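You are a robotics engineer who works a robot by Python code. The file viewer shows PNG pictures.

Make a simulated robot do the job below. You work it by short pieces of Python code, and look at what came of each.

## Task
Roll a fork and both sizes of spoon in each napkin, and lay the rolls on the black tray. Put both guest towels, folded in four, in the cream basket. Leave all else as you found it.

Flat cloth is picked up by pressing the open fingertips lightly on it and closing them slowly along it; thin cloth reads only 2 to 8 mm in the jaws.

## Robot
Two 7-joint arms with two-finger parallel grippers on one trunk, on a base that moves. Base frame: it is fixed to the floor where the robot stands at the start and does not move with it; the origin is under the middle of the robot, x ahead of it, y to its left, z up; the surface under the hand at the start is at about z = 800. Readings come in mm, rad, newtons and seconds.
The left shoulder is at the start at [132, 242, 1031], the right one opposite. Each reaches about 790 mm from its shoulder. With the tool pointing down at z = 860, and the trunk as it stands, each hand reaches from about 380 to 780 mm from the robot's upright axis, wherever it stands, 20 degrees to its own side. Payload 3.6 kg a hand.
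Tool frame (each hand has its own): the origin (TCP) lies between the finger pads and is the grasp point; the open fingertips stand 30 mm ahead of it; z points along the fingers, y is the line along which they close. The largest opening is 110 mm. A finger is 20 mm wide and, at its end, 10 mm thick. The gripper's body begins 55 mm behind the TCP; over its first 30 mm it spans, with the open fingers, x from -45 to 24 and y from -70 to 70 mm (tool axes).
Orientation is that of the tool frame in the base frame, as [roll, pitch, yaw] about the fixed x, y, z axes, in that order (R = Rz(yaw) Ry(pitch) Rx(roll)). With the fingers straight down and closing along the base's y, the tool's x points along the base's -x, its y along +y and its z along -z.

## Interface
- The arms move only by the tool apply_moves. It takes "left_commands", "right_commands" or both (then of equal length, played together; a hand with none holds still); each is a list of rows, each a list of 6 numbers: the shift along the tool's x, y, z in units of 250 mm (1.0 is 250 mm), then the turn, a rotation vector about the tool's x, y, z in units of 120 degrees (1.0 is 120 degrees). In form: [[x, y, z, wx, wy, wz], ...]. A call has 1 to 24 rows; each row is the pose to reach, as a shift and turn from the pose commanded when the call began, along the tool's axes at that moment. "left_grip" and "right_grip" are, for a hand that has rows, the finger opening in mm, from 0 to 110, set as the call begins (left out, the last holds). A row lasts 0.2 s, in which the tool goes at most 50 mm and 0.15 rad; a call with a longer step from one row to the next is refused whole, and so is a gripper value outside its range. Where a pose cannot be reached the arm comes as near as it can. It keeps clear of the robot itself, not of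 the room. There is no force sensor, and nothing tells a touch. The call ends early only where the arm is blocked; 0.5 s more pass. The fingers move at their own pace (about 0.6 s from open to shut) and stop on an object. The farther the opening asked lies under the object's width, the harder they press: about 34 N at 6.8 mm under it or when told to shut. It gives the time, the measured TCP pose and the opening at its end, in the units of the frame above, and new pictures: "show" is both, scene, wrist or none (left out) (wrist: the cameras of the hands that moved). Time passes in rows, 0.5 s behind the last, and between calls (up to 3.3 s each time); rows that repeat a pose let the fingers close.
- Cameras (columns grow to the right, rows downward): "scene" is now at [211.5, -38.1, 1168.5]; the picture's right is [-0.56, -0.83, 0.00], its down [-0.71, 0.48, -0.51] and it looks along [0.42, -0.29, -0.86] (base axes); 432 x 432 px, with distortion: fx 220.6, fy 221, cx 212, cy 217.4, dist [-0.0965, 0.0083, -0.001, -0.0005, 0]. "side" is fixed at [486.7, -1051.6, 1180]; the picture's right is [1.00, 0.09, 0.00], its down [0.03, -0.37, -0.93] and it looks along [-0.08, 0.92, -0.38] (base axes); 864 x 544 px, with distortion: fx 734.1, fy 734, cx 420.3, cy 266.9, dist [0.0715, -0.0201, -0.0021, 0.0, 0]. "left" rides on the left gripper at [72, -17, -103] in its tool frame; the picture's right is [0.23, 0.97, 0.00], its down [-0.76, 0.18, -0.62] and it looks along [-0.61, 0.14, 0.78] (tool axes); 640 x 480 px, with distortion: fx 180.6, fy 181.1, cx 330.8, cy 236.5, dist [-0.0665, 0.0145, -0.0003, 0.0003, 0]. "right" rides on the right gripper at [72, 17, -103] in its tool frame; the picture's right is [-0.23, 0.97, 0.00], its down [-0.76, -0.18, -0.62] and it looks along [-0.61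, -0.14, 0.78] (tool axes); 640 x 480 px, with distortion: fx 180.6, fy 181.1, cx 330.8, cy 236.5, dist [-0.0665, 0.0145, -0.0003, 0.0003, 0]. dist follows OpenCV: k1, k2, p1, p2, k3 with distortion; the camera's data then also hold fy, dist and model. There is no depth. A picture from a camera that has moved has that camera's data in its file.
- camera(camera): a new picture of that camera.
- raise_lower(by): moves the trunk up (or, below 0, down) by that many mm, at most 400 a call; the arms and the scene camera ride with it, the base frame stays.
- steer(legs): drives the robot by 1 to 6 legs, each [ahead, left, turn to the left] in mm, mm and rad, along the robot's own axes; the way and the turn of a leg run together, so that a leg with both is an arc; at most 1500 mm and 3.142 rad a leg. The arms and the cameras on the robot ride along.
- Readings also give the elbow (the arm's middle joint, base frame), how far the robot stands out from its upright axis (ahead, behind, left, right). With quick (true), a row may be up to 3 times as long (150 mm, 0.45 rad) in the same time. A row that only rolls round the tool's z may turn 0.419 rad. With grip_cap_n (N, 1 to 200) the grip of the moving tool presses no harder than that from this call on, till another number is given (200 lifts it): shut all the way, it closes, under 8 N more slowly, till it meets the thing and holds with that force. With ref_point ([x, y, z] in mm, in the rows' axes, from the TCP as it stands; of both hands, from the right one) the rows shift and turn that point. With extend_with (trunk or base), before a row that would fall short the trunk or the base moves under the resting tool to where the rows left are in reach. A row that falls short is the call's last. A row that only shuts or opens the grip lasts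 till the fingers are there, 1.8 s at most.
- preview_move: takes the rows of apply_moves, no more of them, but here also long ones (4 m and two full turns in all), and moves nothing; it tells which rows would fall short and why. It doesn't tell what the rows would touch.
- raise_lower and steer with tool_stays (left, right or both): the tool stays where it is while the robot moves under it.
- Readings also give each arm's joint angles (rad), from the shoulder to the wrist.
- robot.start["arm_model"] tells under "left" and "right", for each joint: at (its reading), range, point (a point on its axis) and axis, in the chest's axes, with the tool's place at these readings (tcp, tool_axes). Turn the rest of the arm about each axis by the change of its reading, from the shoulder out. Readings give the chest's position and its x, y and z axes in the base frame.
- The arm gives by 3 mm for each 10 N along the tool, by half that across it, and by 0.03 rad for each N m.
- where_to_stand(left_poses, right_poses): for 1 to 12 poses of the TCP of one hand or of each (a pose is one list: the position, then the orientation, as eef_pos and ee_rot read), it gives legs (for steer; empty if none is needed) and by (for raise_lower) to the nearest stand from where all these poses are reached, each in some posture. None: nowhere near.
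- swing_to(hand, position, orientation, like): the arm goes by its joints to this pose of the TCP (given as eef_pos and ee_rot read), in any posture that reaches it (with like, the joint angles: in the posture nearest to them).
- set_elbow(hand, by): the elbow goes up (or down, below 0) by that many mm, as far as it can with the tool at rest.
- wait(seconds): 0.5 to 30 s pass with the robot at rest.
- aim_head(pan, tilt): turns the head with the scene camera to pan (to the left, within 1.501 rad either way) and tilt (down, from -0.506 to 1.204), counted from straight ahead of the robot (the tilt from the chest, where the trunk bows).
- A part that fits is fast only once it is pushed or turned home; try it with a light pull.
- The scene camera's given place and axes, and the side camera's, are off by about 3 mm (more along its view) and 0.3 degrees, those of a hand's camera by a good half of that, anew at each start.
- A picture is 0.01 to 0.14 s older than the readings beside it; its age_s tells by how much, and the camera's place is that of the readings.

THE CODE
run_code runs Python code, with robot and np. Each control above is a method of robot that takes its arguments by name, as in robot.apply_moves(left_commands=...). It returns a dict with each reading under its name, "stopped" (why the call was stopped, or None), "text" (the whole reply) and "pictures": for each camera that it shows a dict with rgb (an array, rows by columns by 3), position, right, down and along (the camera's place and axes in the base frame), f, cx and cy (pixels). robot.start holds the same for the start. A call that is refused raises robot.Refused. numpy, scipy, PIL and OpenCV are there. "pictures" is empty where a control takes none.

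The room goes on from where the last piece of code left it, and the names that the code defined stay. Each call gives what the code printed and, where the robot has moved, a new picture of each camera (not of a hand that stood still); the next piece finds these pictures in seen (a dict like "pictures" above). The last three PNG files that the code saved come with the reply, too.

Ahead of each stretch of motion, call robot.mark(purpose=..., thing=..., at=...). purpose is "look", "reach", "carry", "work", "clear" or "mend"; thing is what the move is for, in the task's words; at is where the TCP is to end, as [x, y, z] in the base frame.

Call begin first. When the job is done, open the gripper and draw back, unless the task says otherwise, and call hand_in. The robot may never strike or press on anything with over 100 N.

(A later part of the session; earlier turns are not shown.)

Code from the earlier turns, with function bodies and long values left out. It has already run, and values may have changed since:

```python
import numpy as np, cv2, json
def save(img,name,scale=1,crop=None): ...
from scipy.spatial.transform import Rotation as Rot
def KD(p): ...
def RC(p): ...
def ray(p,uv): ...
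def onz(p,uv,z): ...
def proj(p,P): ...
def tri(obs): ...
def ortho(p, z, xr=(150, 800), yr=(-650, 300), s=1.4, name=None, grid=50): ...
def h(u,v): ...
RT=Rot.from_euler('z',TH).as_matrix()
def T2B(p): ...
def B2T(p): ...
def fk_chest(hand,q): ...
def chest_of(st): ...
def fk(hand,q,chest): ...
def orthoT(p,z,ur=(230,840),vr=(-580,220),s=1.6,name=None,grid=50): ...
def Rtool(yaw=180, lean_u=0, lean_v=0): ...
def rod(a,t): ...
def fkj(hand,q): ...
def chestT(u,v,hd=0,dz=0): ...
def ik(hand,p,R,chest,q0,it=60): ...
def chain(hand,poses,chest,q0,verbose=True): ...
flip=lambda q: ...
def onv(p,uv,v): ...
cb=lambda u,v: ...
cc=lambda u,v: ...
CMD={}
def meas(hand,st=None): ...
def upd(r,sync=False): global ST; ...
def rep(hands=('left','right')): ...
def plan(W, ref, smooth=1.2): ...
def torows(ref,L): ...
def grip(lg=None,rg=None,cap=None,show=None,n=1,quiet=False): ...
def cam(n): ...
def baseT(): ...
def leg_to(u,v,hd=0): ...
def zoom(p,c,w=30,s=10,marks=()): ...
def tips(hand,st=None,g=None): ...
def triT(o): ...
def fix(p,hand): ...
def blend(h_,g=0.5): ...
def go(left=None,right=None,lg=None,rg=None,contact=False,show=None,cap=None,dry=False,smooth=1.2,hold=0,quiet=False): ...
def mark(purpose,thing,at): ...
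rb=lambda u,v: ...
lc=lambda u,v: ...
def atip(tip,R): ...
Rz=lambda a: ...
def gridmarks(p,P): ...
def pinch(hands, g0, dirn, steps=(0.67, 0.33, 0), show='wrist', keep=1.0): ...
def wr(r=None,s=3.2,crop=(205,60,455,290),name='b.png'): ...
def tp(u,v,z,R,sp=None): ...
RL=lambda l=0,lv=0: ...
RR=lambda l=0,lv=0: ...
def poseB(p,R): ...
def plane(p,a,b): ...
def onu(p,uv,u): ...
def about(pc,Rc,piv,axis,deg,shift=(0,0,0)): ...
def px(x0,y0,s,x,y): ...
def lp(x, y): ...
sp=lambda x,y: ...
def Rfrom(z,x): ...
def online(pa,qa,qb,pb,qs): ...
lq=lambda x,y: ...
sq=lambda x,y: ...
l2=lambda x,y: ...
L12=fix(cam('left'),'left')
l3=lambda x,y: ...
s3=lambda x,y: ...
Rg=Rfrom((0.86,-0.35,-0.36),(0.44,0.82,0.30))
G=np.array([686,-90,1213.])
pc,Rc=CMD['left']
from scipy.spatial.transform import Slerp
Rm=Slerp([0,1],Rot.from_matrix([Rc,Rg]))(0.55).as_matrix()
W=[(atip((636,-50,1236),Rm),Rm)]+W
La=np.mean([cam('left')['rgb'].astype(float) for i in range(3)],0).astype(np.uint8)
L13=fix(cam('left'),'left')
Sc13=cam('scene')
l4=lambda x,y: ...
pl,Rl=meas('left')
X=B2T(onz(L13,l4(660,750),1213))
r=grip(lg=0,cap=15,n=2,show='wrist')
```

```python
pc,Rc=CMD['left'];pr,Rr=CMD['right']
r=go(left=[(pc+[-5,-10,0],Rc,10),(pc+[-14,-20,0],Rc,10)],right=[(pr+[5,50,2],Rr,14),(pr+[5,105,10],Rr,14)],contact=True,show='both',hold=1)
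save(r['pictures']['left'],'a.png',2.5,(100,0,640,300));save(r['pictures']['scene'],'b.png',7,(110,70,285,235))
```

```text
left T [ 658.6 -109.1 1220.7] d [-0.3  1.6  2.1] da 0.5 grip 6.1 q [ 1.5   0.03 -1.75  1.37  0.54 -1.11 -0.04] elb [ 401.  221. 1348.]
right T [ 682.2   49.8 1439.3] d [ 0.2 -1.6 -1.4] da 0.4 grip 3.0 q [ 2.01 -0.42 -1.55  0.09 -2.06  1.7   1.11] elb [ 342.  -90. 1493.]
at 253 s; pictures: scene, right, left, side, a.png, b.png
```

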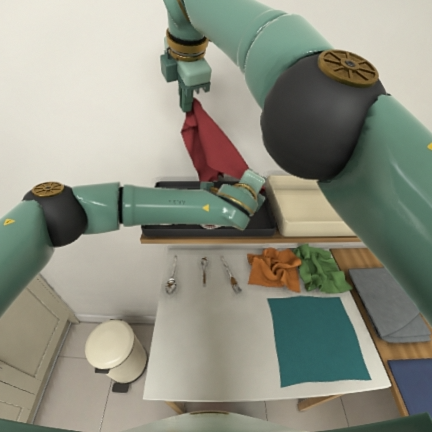

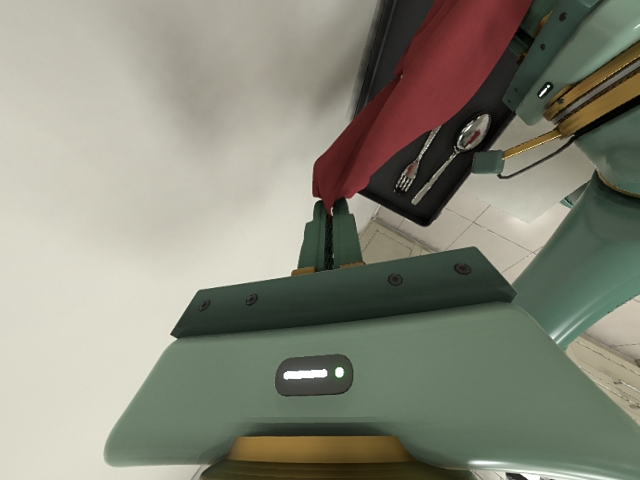

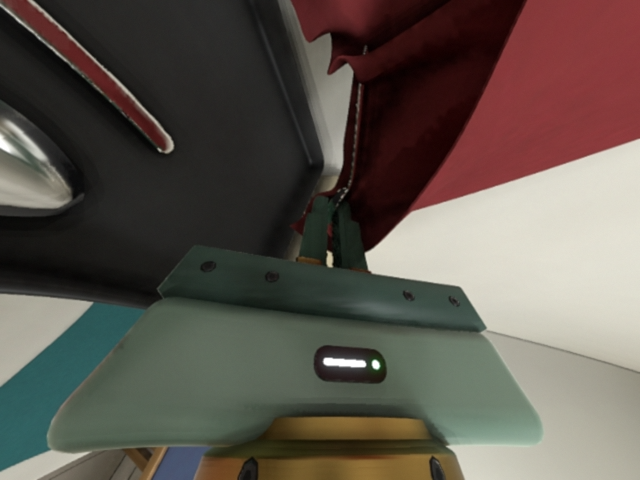

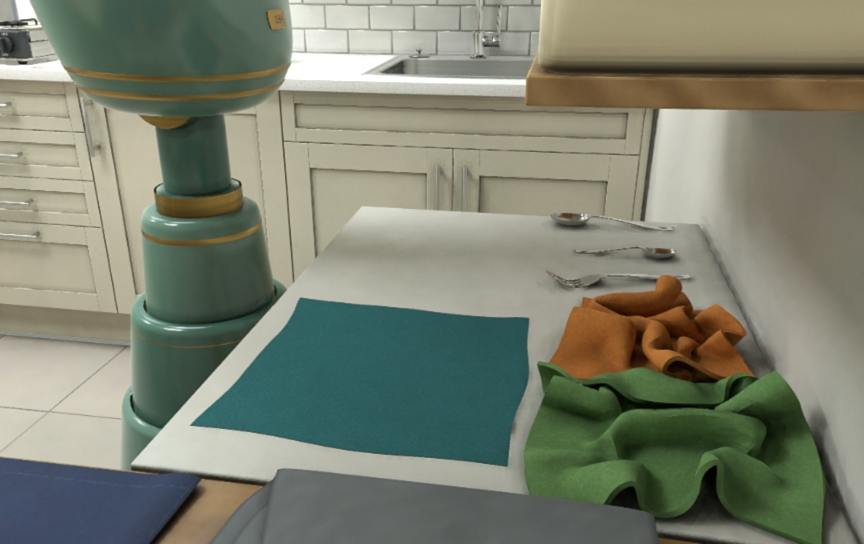

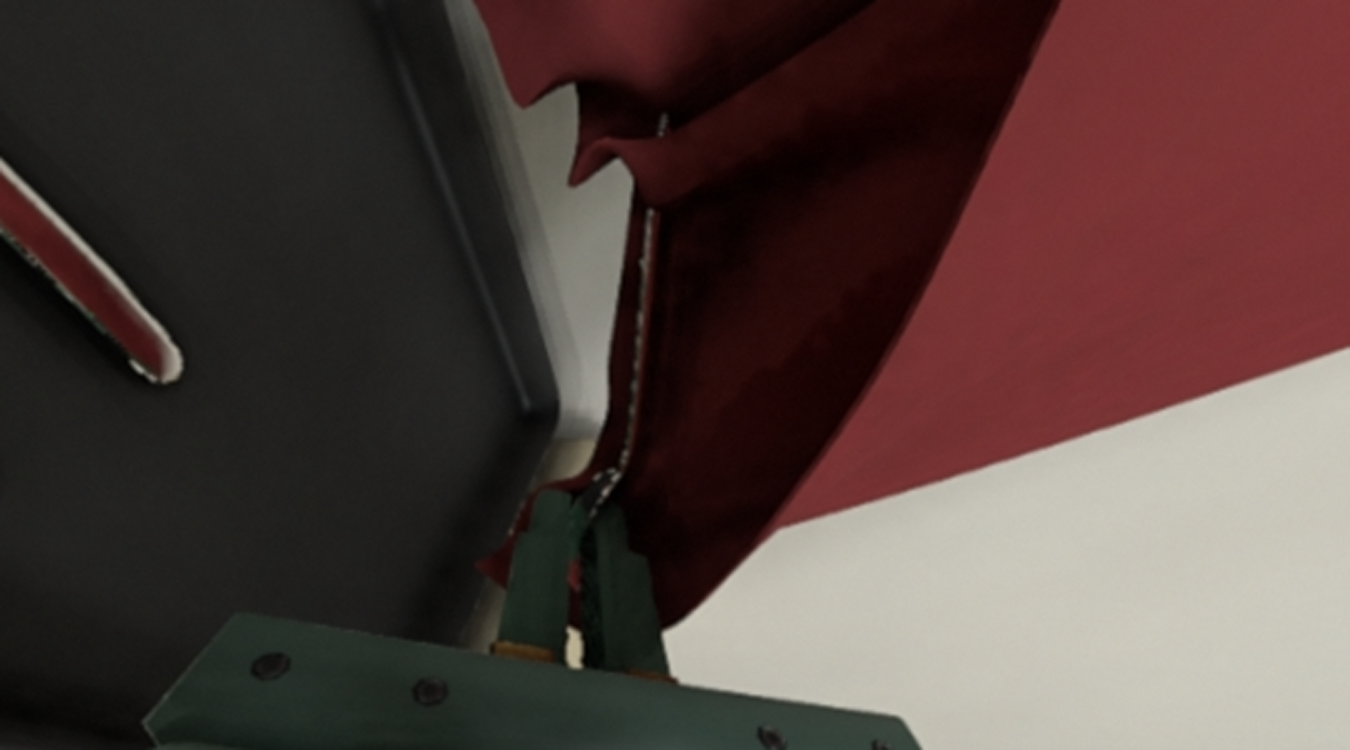

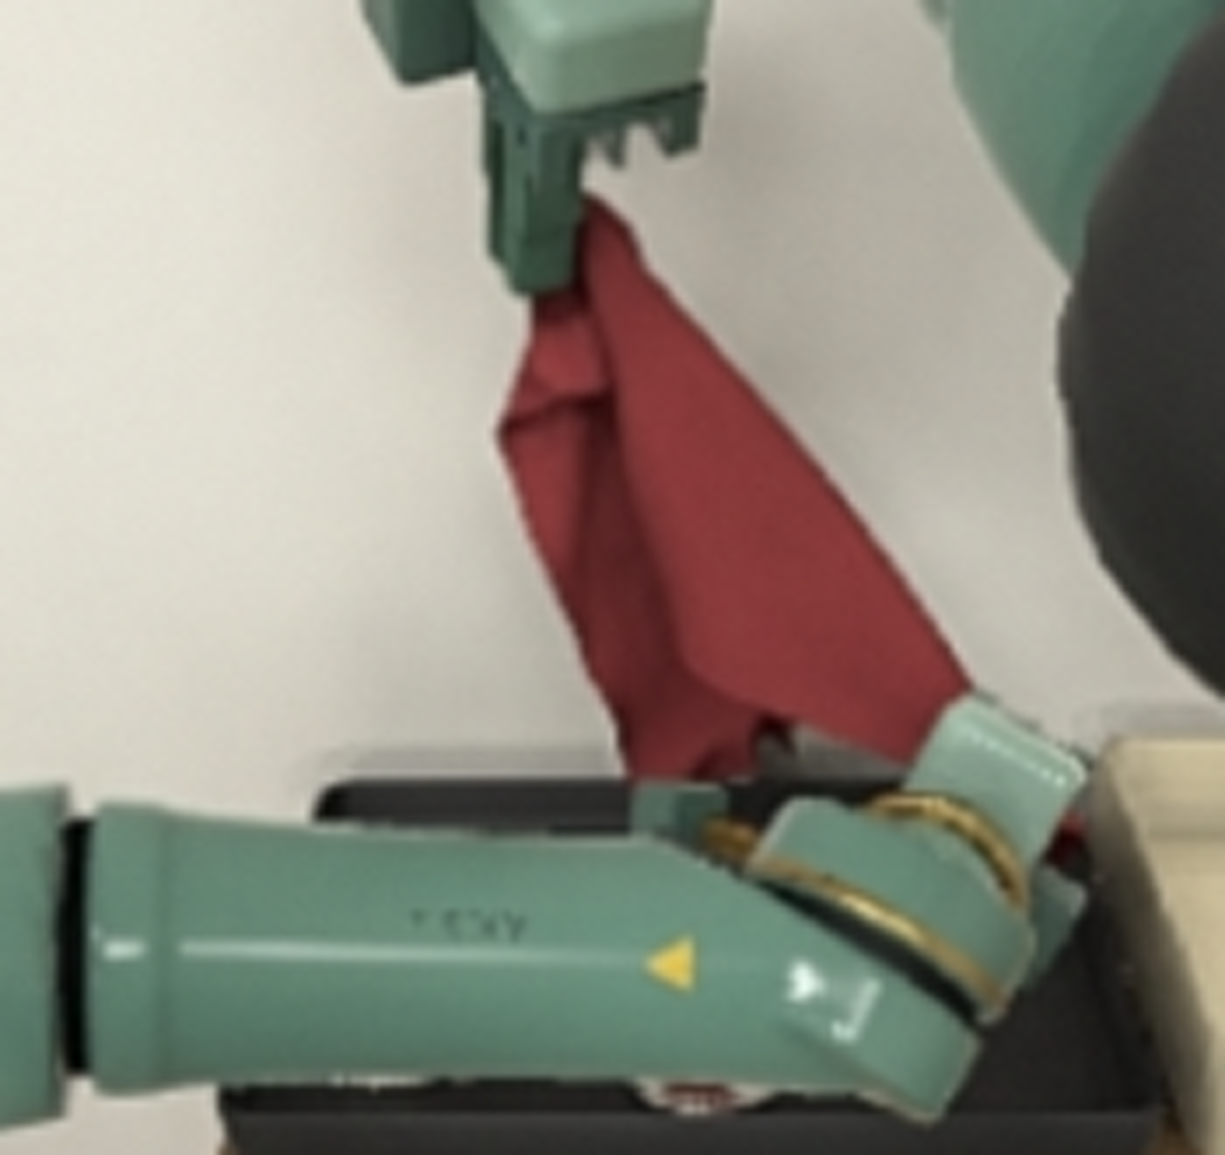

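```python
La=np.mean([cam('left')['rgb'].astype(float) for i in range(5)],0)
save((255*(La/255.)**0.5).astype(np.uint8),'a.png',12,(280,160,390,270))
Ra=np.mean([cam('right')['rgb'].astype(float) for i in range(3)],0)
save((255*(Ra/255.)**0.7).astype(np.uint8),'b.png',4,(290,0,640,240))
```

```text
at 254 s; pictures: a.png, b.png
```

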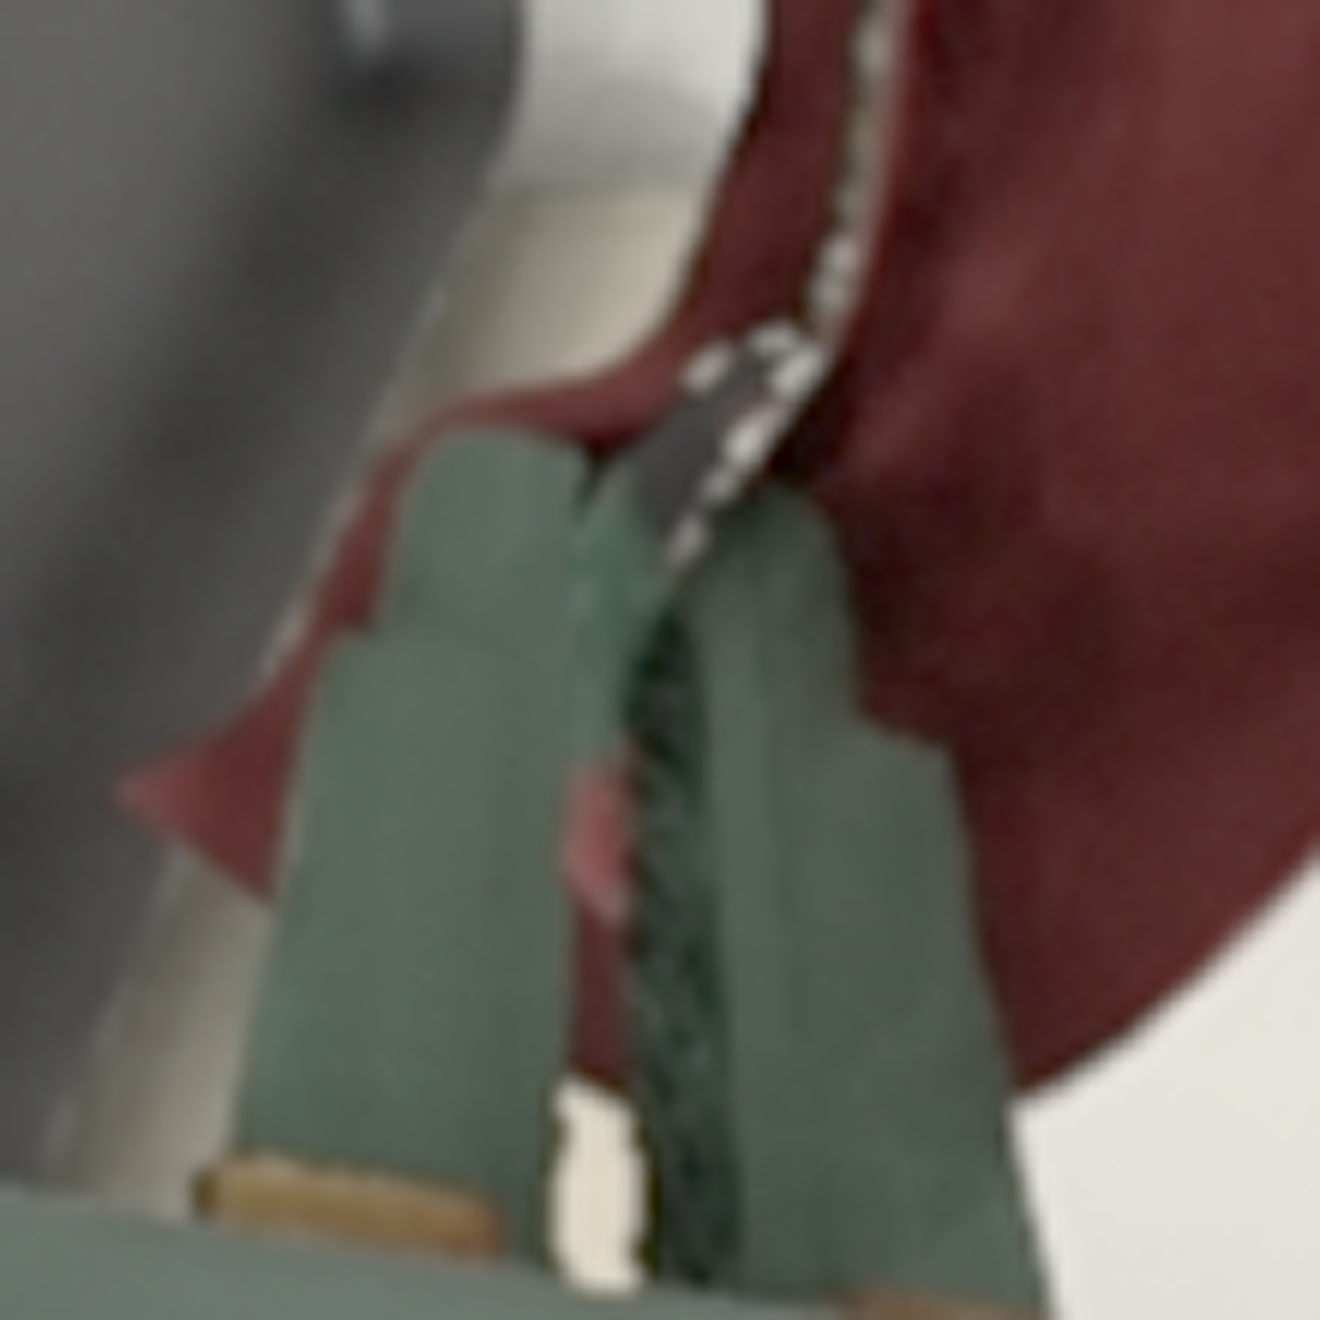

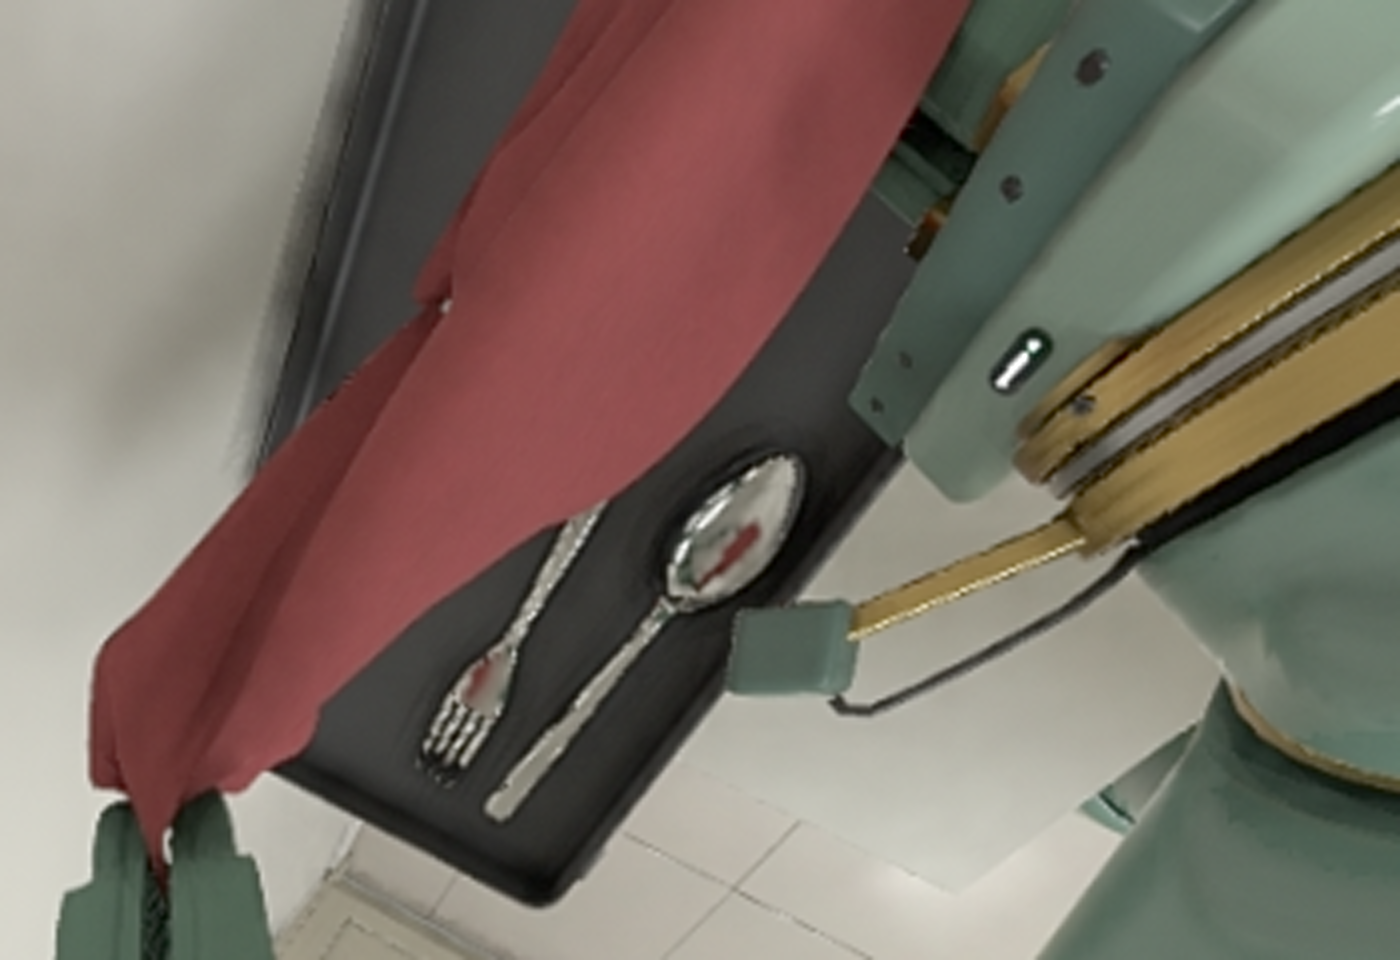

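```python
pc,Rc=CMD['left'];pr,Rr=CMD['right']
tr=pr+30*Rr[:,2];print(tr)
R2_=Rtool(-65,42,20)
r=go(left=[(pc+[-28,-30,-4],Rc,8)],right=[(atip(tr+[0,18,32],R2_),R2_,8)],contact=True,show='both',hold=1)
save(r['pictures']['left'],'a.png',2.5,(100,0,640,300));save(r['pictures']['scene'],'b.png',7,(110,60,285,235))
```

```text
[ 697.   55. 1415.]
left T [ 631.1 -139.8 1213.2] d [ 0.3  0.9 -1.4] da 0.4 grip 6.1 q [ 1.47 -0.04 -1.74  1.38  0.56 -1.2   0.  ] elb [ 398.  202. 1340.]
right T [ 678.6   65.1 1468.3] d [ 1.7 -0.3  0.4] da 0.4 grip 2.7 q [ 1.98 -0.05 -1.45  0.88 -2.21  1.46  1.84] elb [ 380. -195. 1507.]
at 256 s; pictures: scene, right, left, side, a.png, b.png
```

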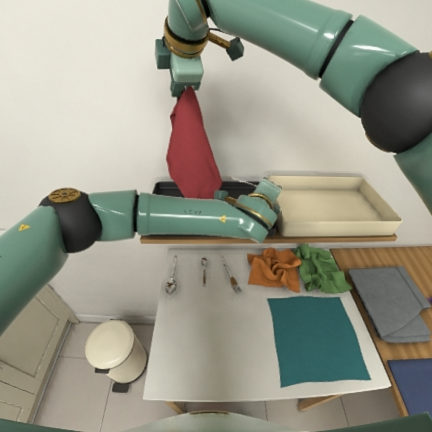

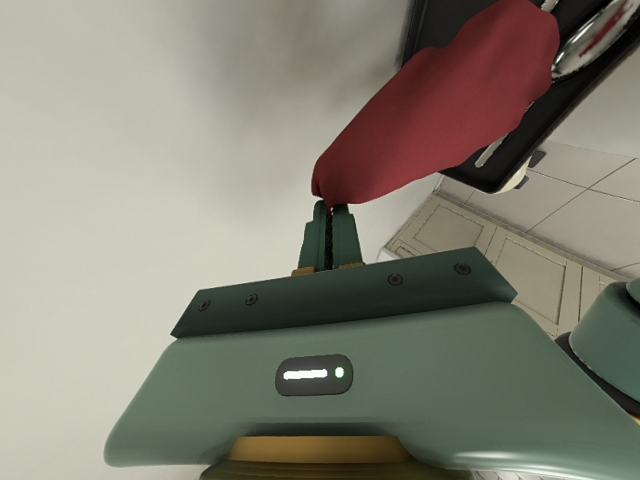

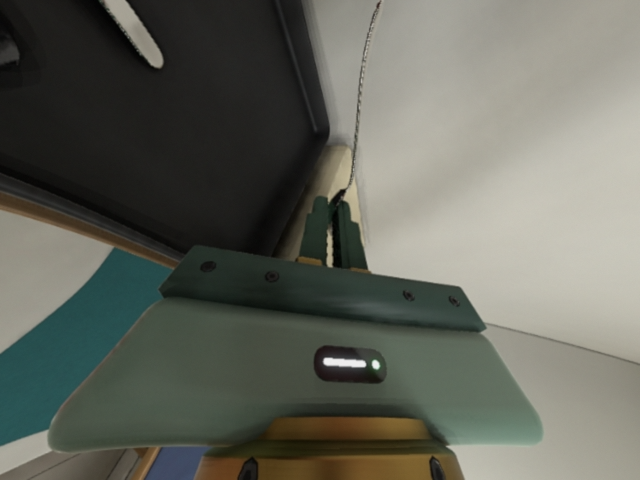

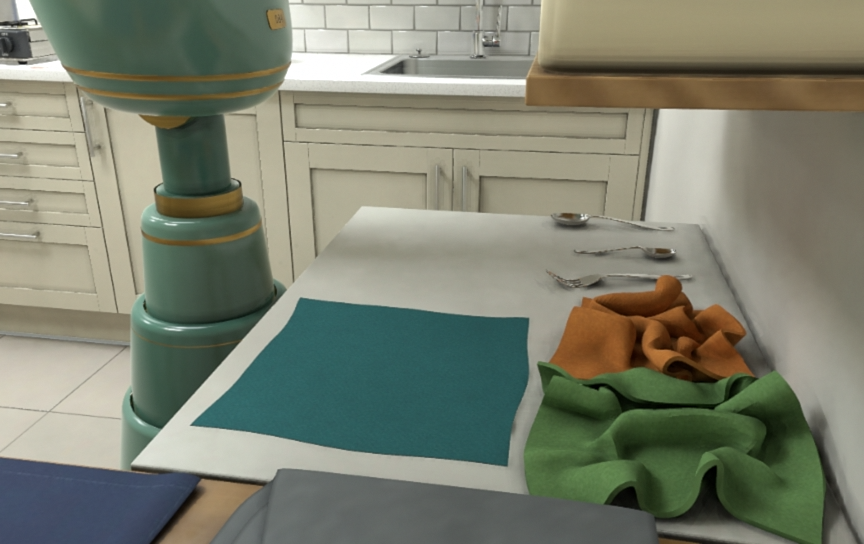

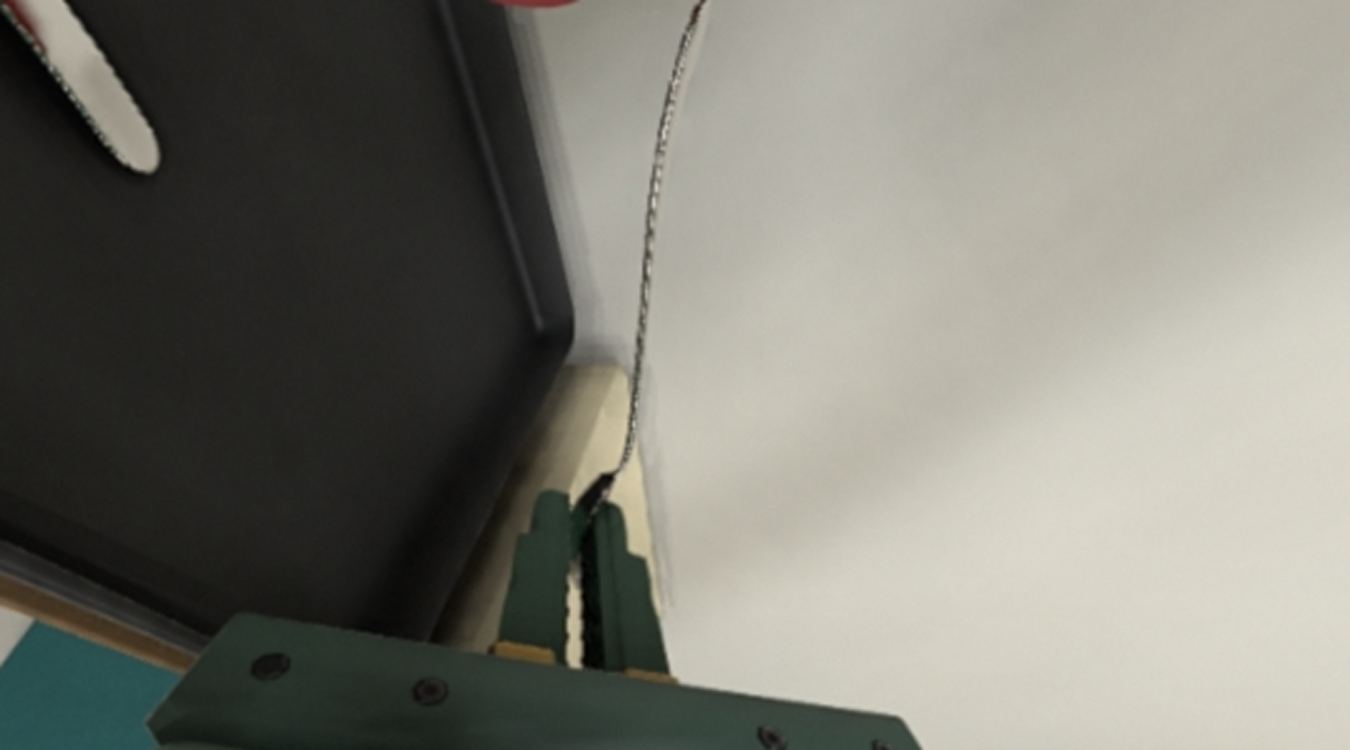

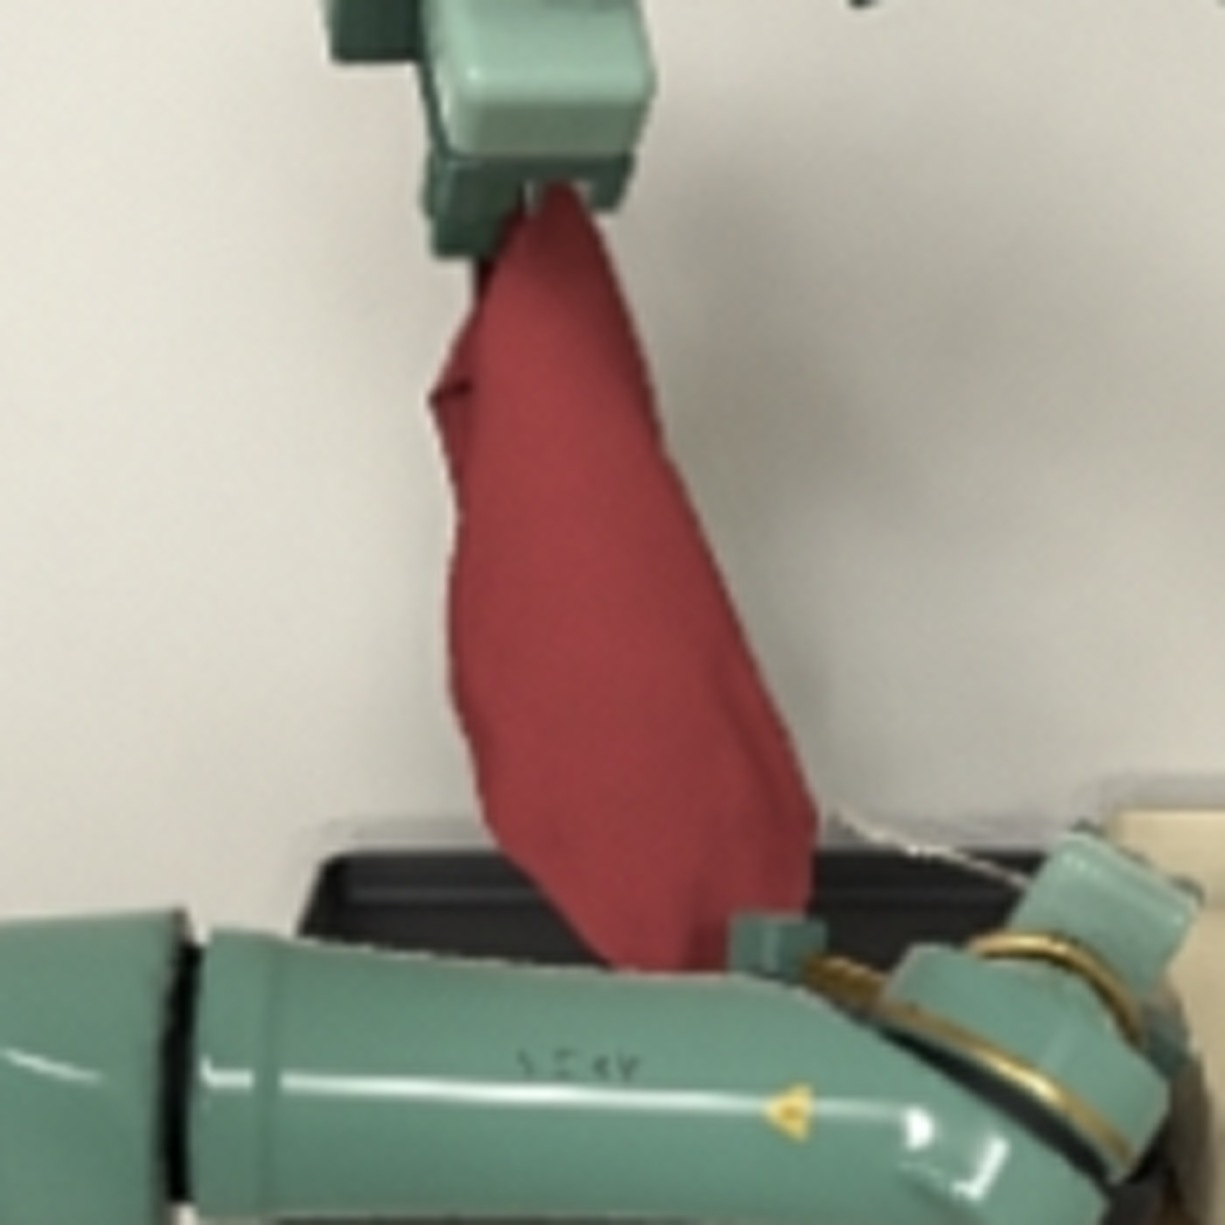

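```python
Rp=Rz(-35)@RL(30,0)
pr,Rr=CMD['right']
WL=[tp(640,-142,1185,Rz(-30)@RL(48,0)),tp(630,-138,1160,Rp),tp(630,-138,1136,Rp,10)]
WR=[(pr+[-10,0,5],Rr),(pr+[-20,-5,12],Rr),(pr+[-25,-10,15],Rr)]
go(left=WL,right=WR,dry=True)
mark('mend','small spoon',WL[-1][0])
go(left=WL,right=WR)
r=grip(lg=17,n=2,show='both')
save(r['pictures']['left'],'a.png',4,(180,0,480,280));save(r['pictures']['scene'],'b.png',7,(110,60,285,235))
```

```text
10 rows; every row is in reach
left T [ 618.7 -128.4 1162.4] d [1.  1.  0.4] da 0.2 grip 5.8 q [ 1.49 -0.12 -1.61  1.02  1.53 -1.23 -0.6 ] elb [ 396.  176. 1351.]
right T [ 651.7   56.8 1484.2] d [-0.2  1.4  1.3] da 0.3 grip 2.7 q [ 2.03  0.03 -1.46  1.05 -2.22  1.52  1.92] elb [ 377. -222. 1521.]
left T [ 617.6 -128.3 1163.3] d [-0.1  1.1  1.3] da 0.1 grip 17.2 q [ 1.49 -0.12 -1.61  1.03  1.53 -1.24 -0.6 ] elb [ 397.  178. 1350.]
at 263 s; pictures: scene, right, left, side, a.png, b.png
```

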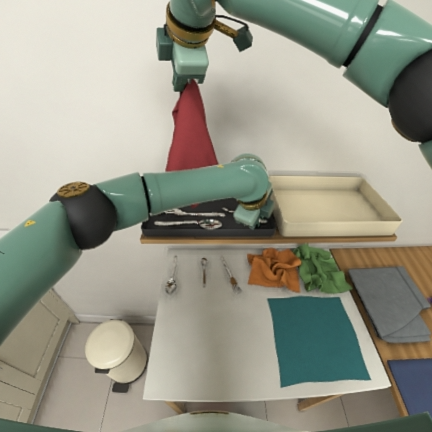

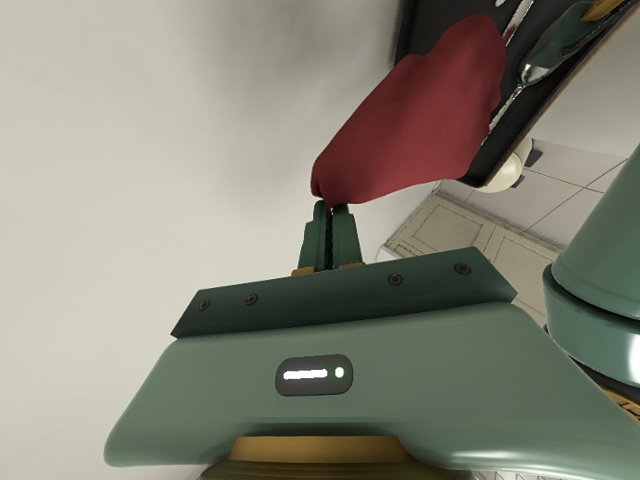

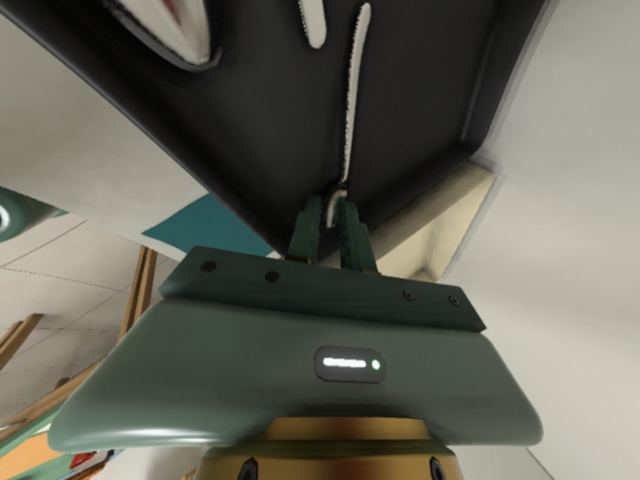

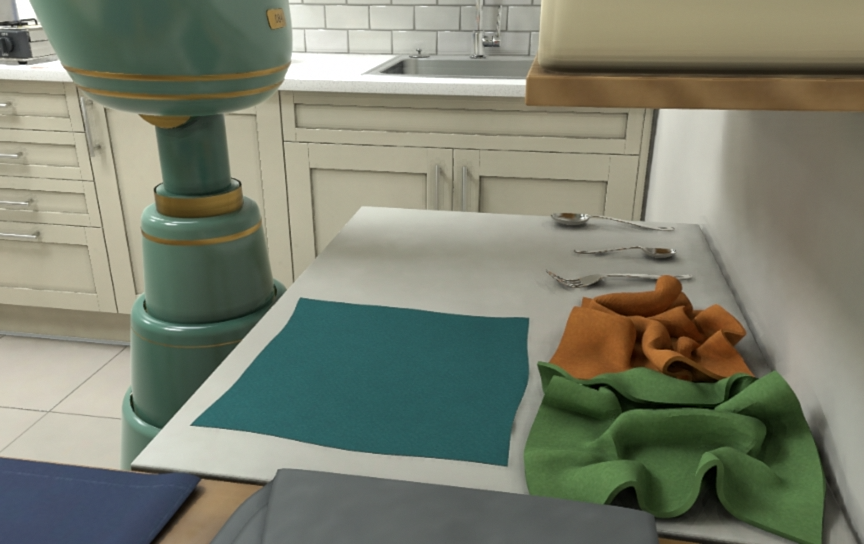

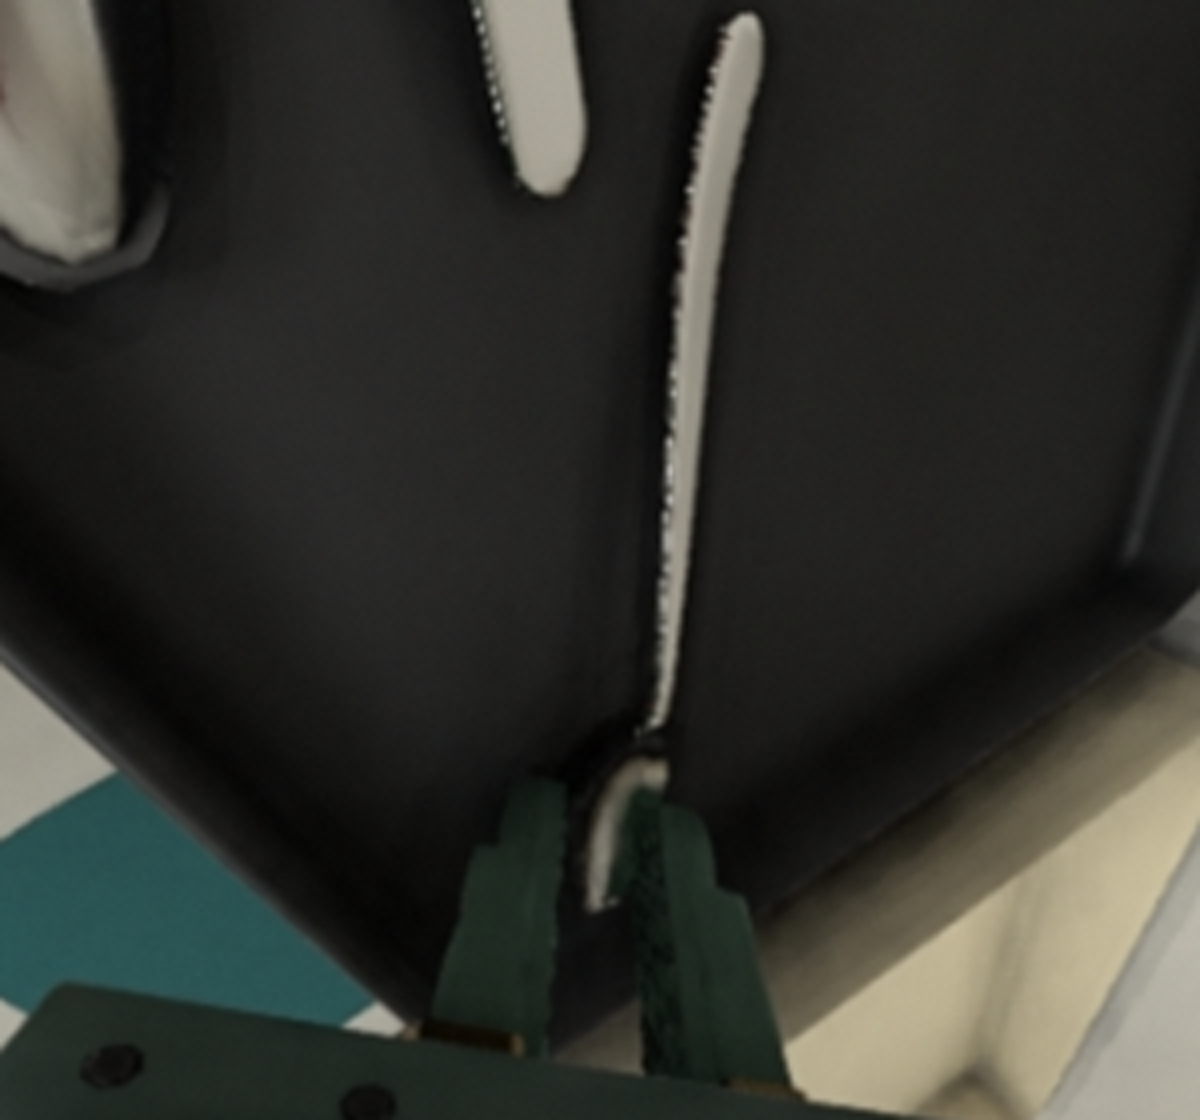

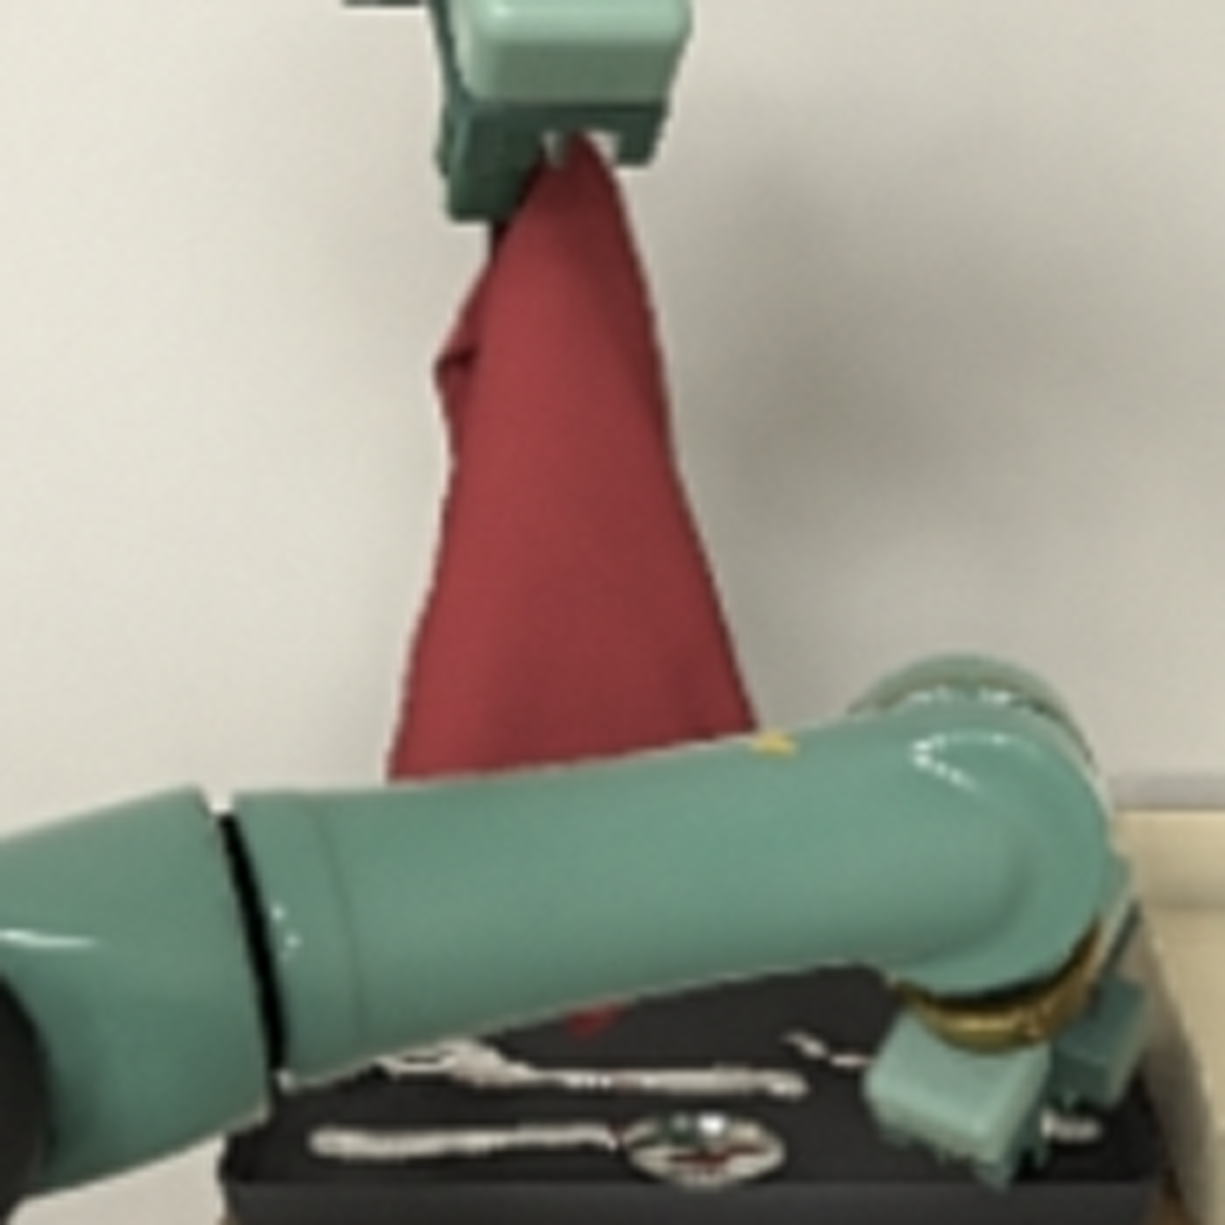

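```python
pc,Rc=CMD['left'];pr,Rr=CMD['right']
Rv=Rfrom((0.45,-0.75,-0.48),(-0.2,0.3,-0.9))
Rm=Slerp([0,1],Rot.from_matrix([Rc,Rv]))([0.3,0.7]).as_matrix()
WL=[(pc-Rc[:,2]*30+[0,0,8],Rc,22),(atip((560,-70,1225),Rm[0]),Rm[0]),(atip((520,70,1250),Rm[1]),Rm[1]),(atip((520,150,1250),Rv),Rv)]
R2_=Rtool(-70,35,15)
WR=[(pr,Rr),(pr,Rr),(pr+[-5,-10,3],Rr),tp(630,0,1470,R2_)]
go(left=WL,right=WR,dry=True)
mark('clear','small spoon',WL[-1][0])
r=go(left=WL,right=WR,show='scene')
save(r['pictures']['scene'],'a.png',2.4)
```

```text
14 rows; every row is in reach
left T [ 505.9  172.3 1266.5] d [-0.6 -0.3  2.1] da 0.4 grip 17.2 q [ 1.23  1.22 -1.24  2.15  1.82 -0.66 -0.04] elb [ 219.  524. 1348.]
right T [ 611.8   -6.  1491.7] d [-1.   0.3 -2. ] da 0.3 grip 2.7 q [ 2.09  0.22 -1.46  1.25 -2.13  1.71  1.88] elb [ 365. -278. 1536.]
at 266 s; pictures: scene, right, left, side, a.png
```

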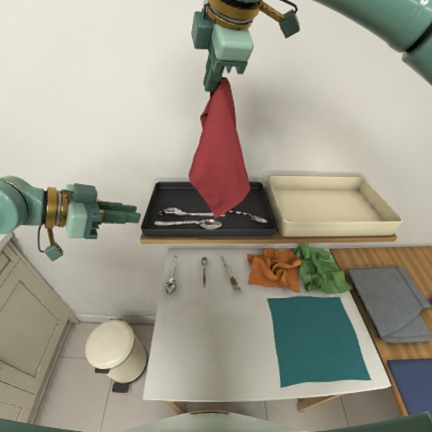

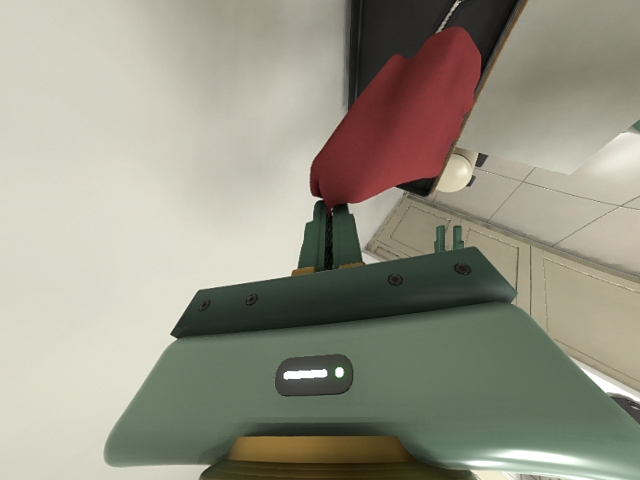

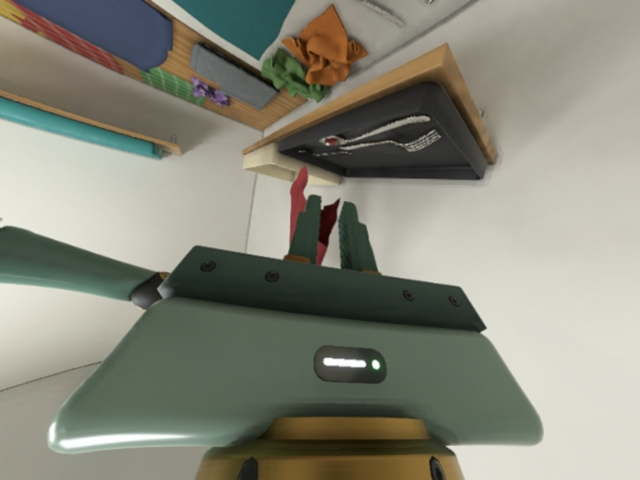

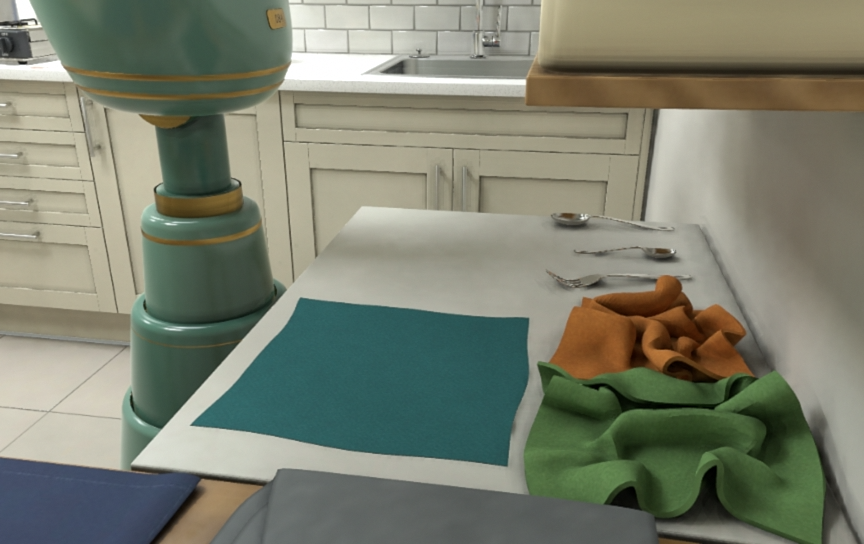

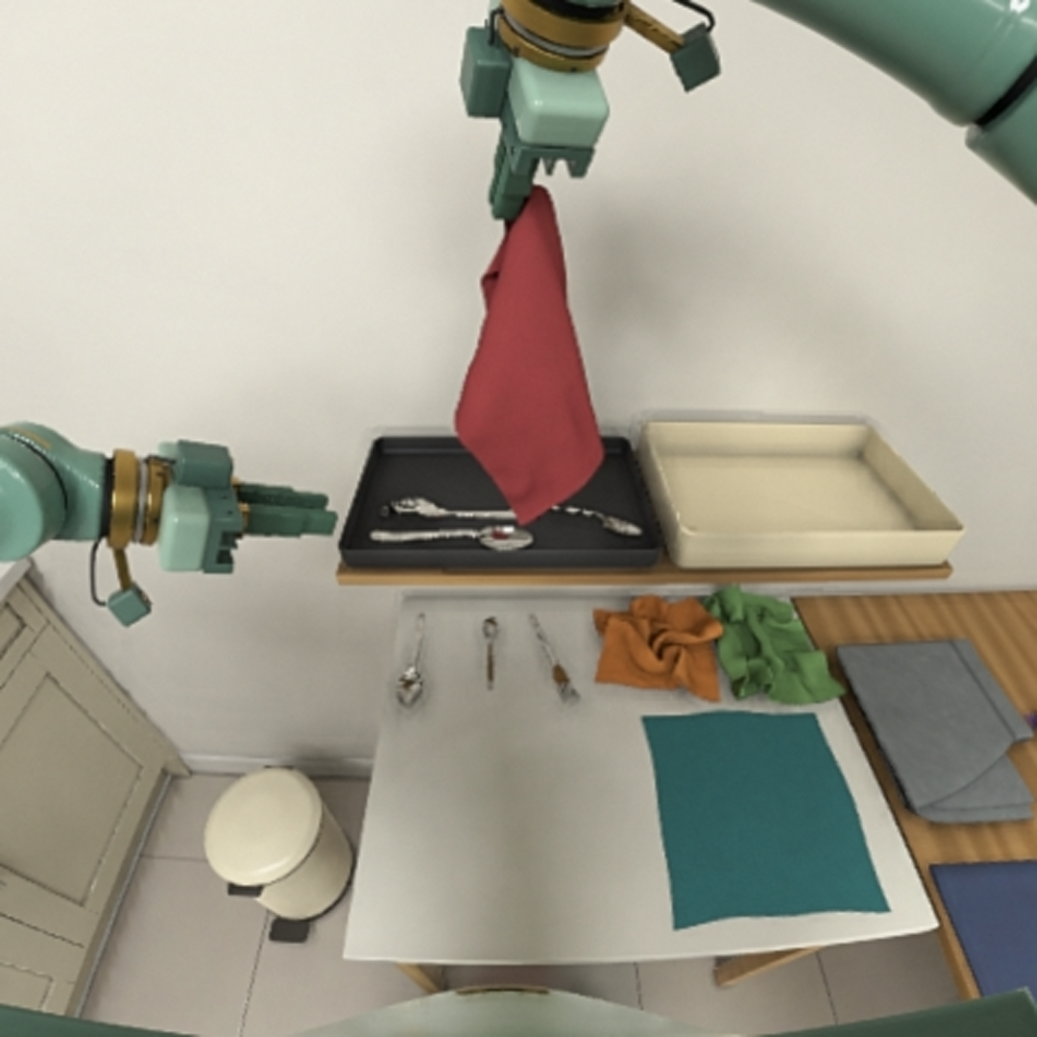

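```python
mark('mend','red napkin',(460,0,1230))
r=upd(robot.steer(legs=[leg_to(-90,-2,0)]),sync=True);print(r['stopped'],baseT())
r=upd(robot.raise_lower(by=-260),sync=True);print(r['text'][:900]);rep()
S={k:cam(k) for k in('scene','side','left','right')}
save(S['scene'],'a.png',2.4);save(S['side'],'b.png',1.6);save(S['left'],'c.png',4,(180,60,480,280))
```

```text
None (np.float64(-90.40045999842306), np.float64(0.1297384812388539), np.float64(-0.23794418741289036))
time_s: 271.7
left_eef_pos: [368.8, 131.9, 1008.0]
left_ee_rot: [-3.125, 1.069, 2.021]
left_grip_width: 17.2
left_joint angles: [0.979, 1.319, -0.798, 2.396, 1.681, -0.728, 0.14]
left_elbow: [144.4, 526.3, 1065.4]
right_eef_pos: [454.2, -57.4, 1235.0]
right_ee_rot: [-2.482, 0.054, -1.4]
right_grip_width: 2.7
right_joint angles: [2.307, 0.297, -1.405, 1.525, -2.171, 1.815, 2.025]
right_elbow: [231.4, -332.0, 1282.4]
trunk travel left (down, up): [-240.0, 523.0]
robot x, y, heading: [-89.5, 9.5, -0.108]
stands out: [578.0, 307.0, 610.0, 371.0]
chest position: [-16.3, 2.1, 1127.5]
chest axes: [[0.9725, -0.1074, -0.2066], [0.1098, 0.994, -0.0001], [0.2054, -0.0226, 0.9784]]
head pan, tilt: [-0.002, 0.721]
left T [ 353.1  169.4 1008. ] d [0. 0. 0.] da 0.0 grip 17.2 q [ 0.98  1.32 -0.8   2.4   1.68 -0.73  0.14] elb [  89.  538. 1065.]
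right T [ 457.7  -10.  1235. ] d [0. 0. 0.] da 0.0 grip 2.7 q [ 2.31  0.3  -1.4   1.52 -2.17  1.82  2.02] elb [ 265. -306. 1282.]
at 272 s; pictures: scene, right, left, side, a.png, b.png, c.png
```

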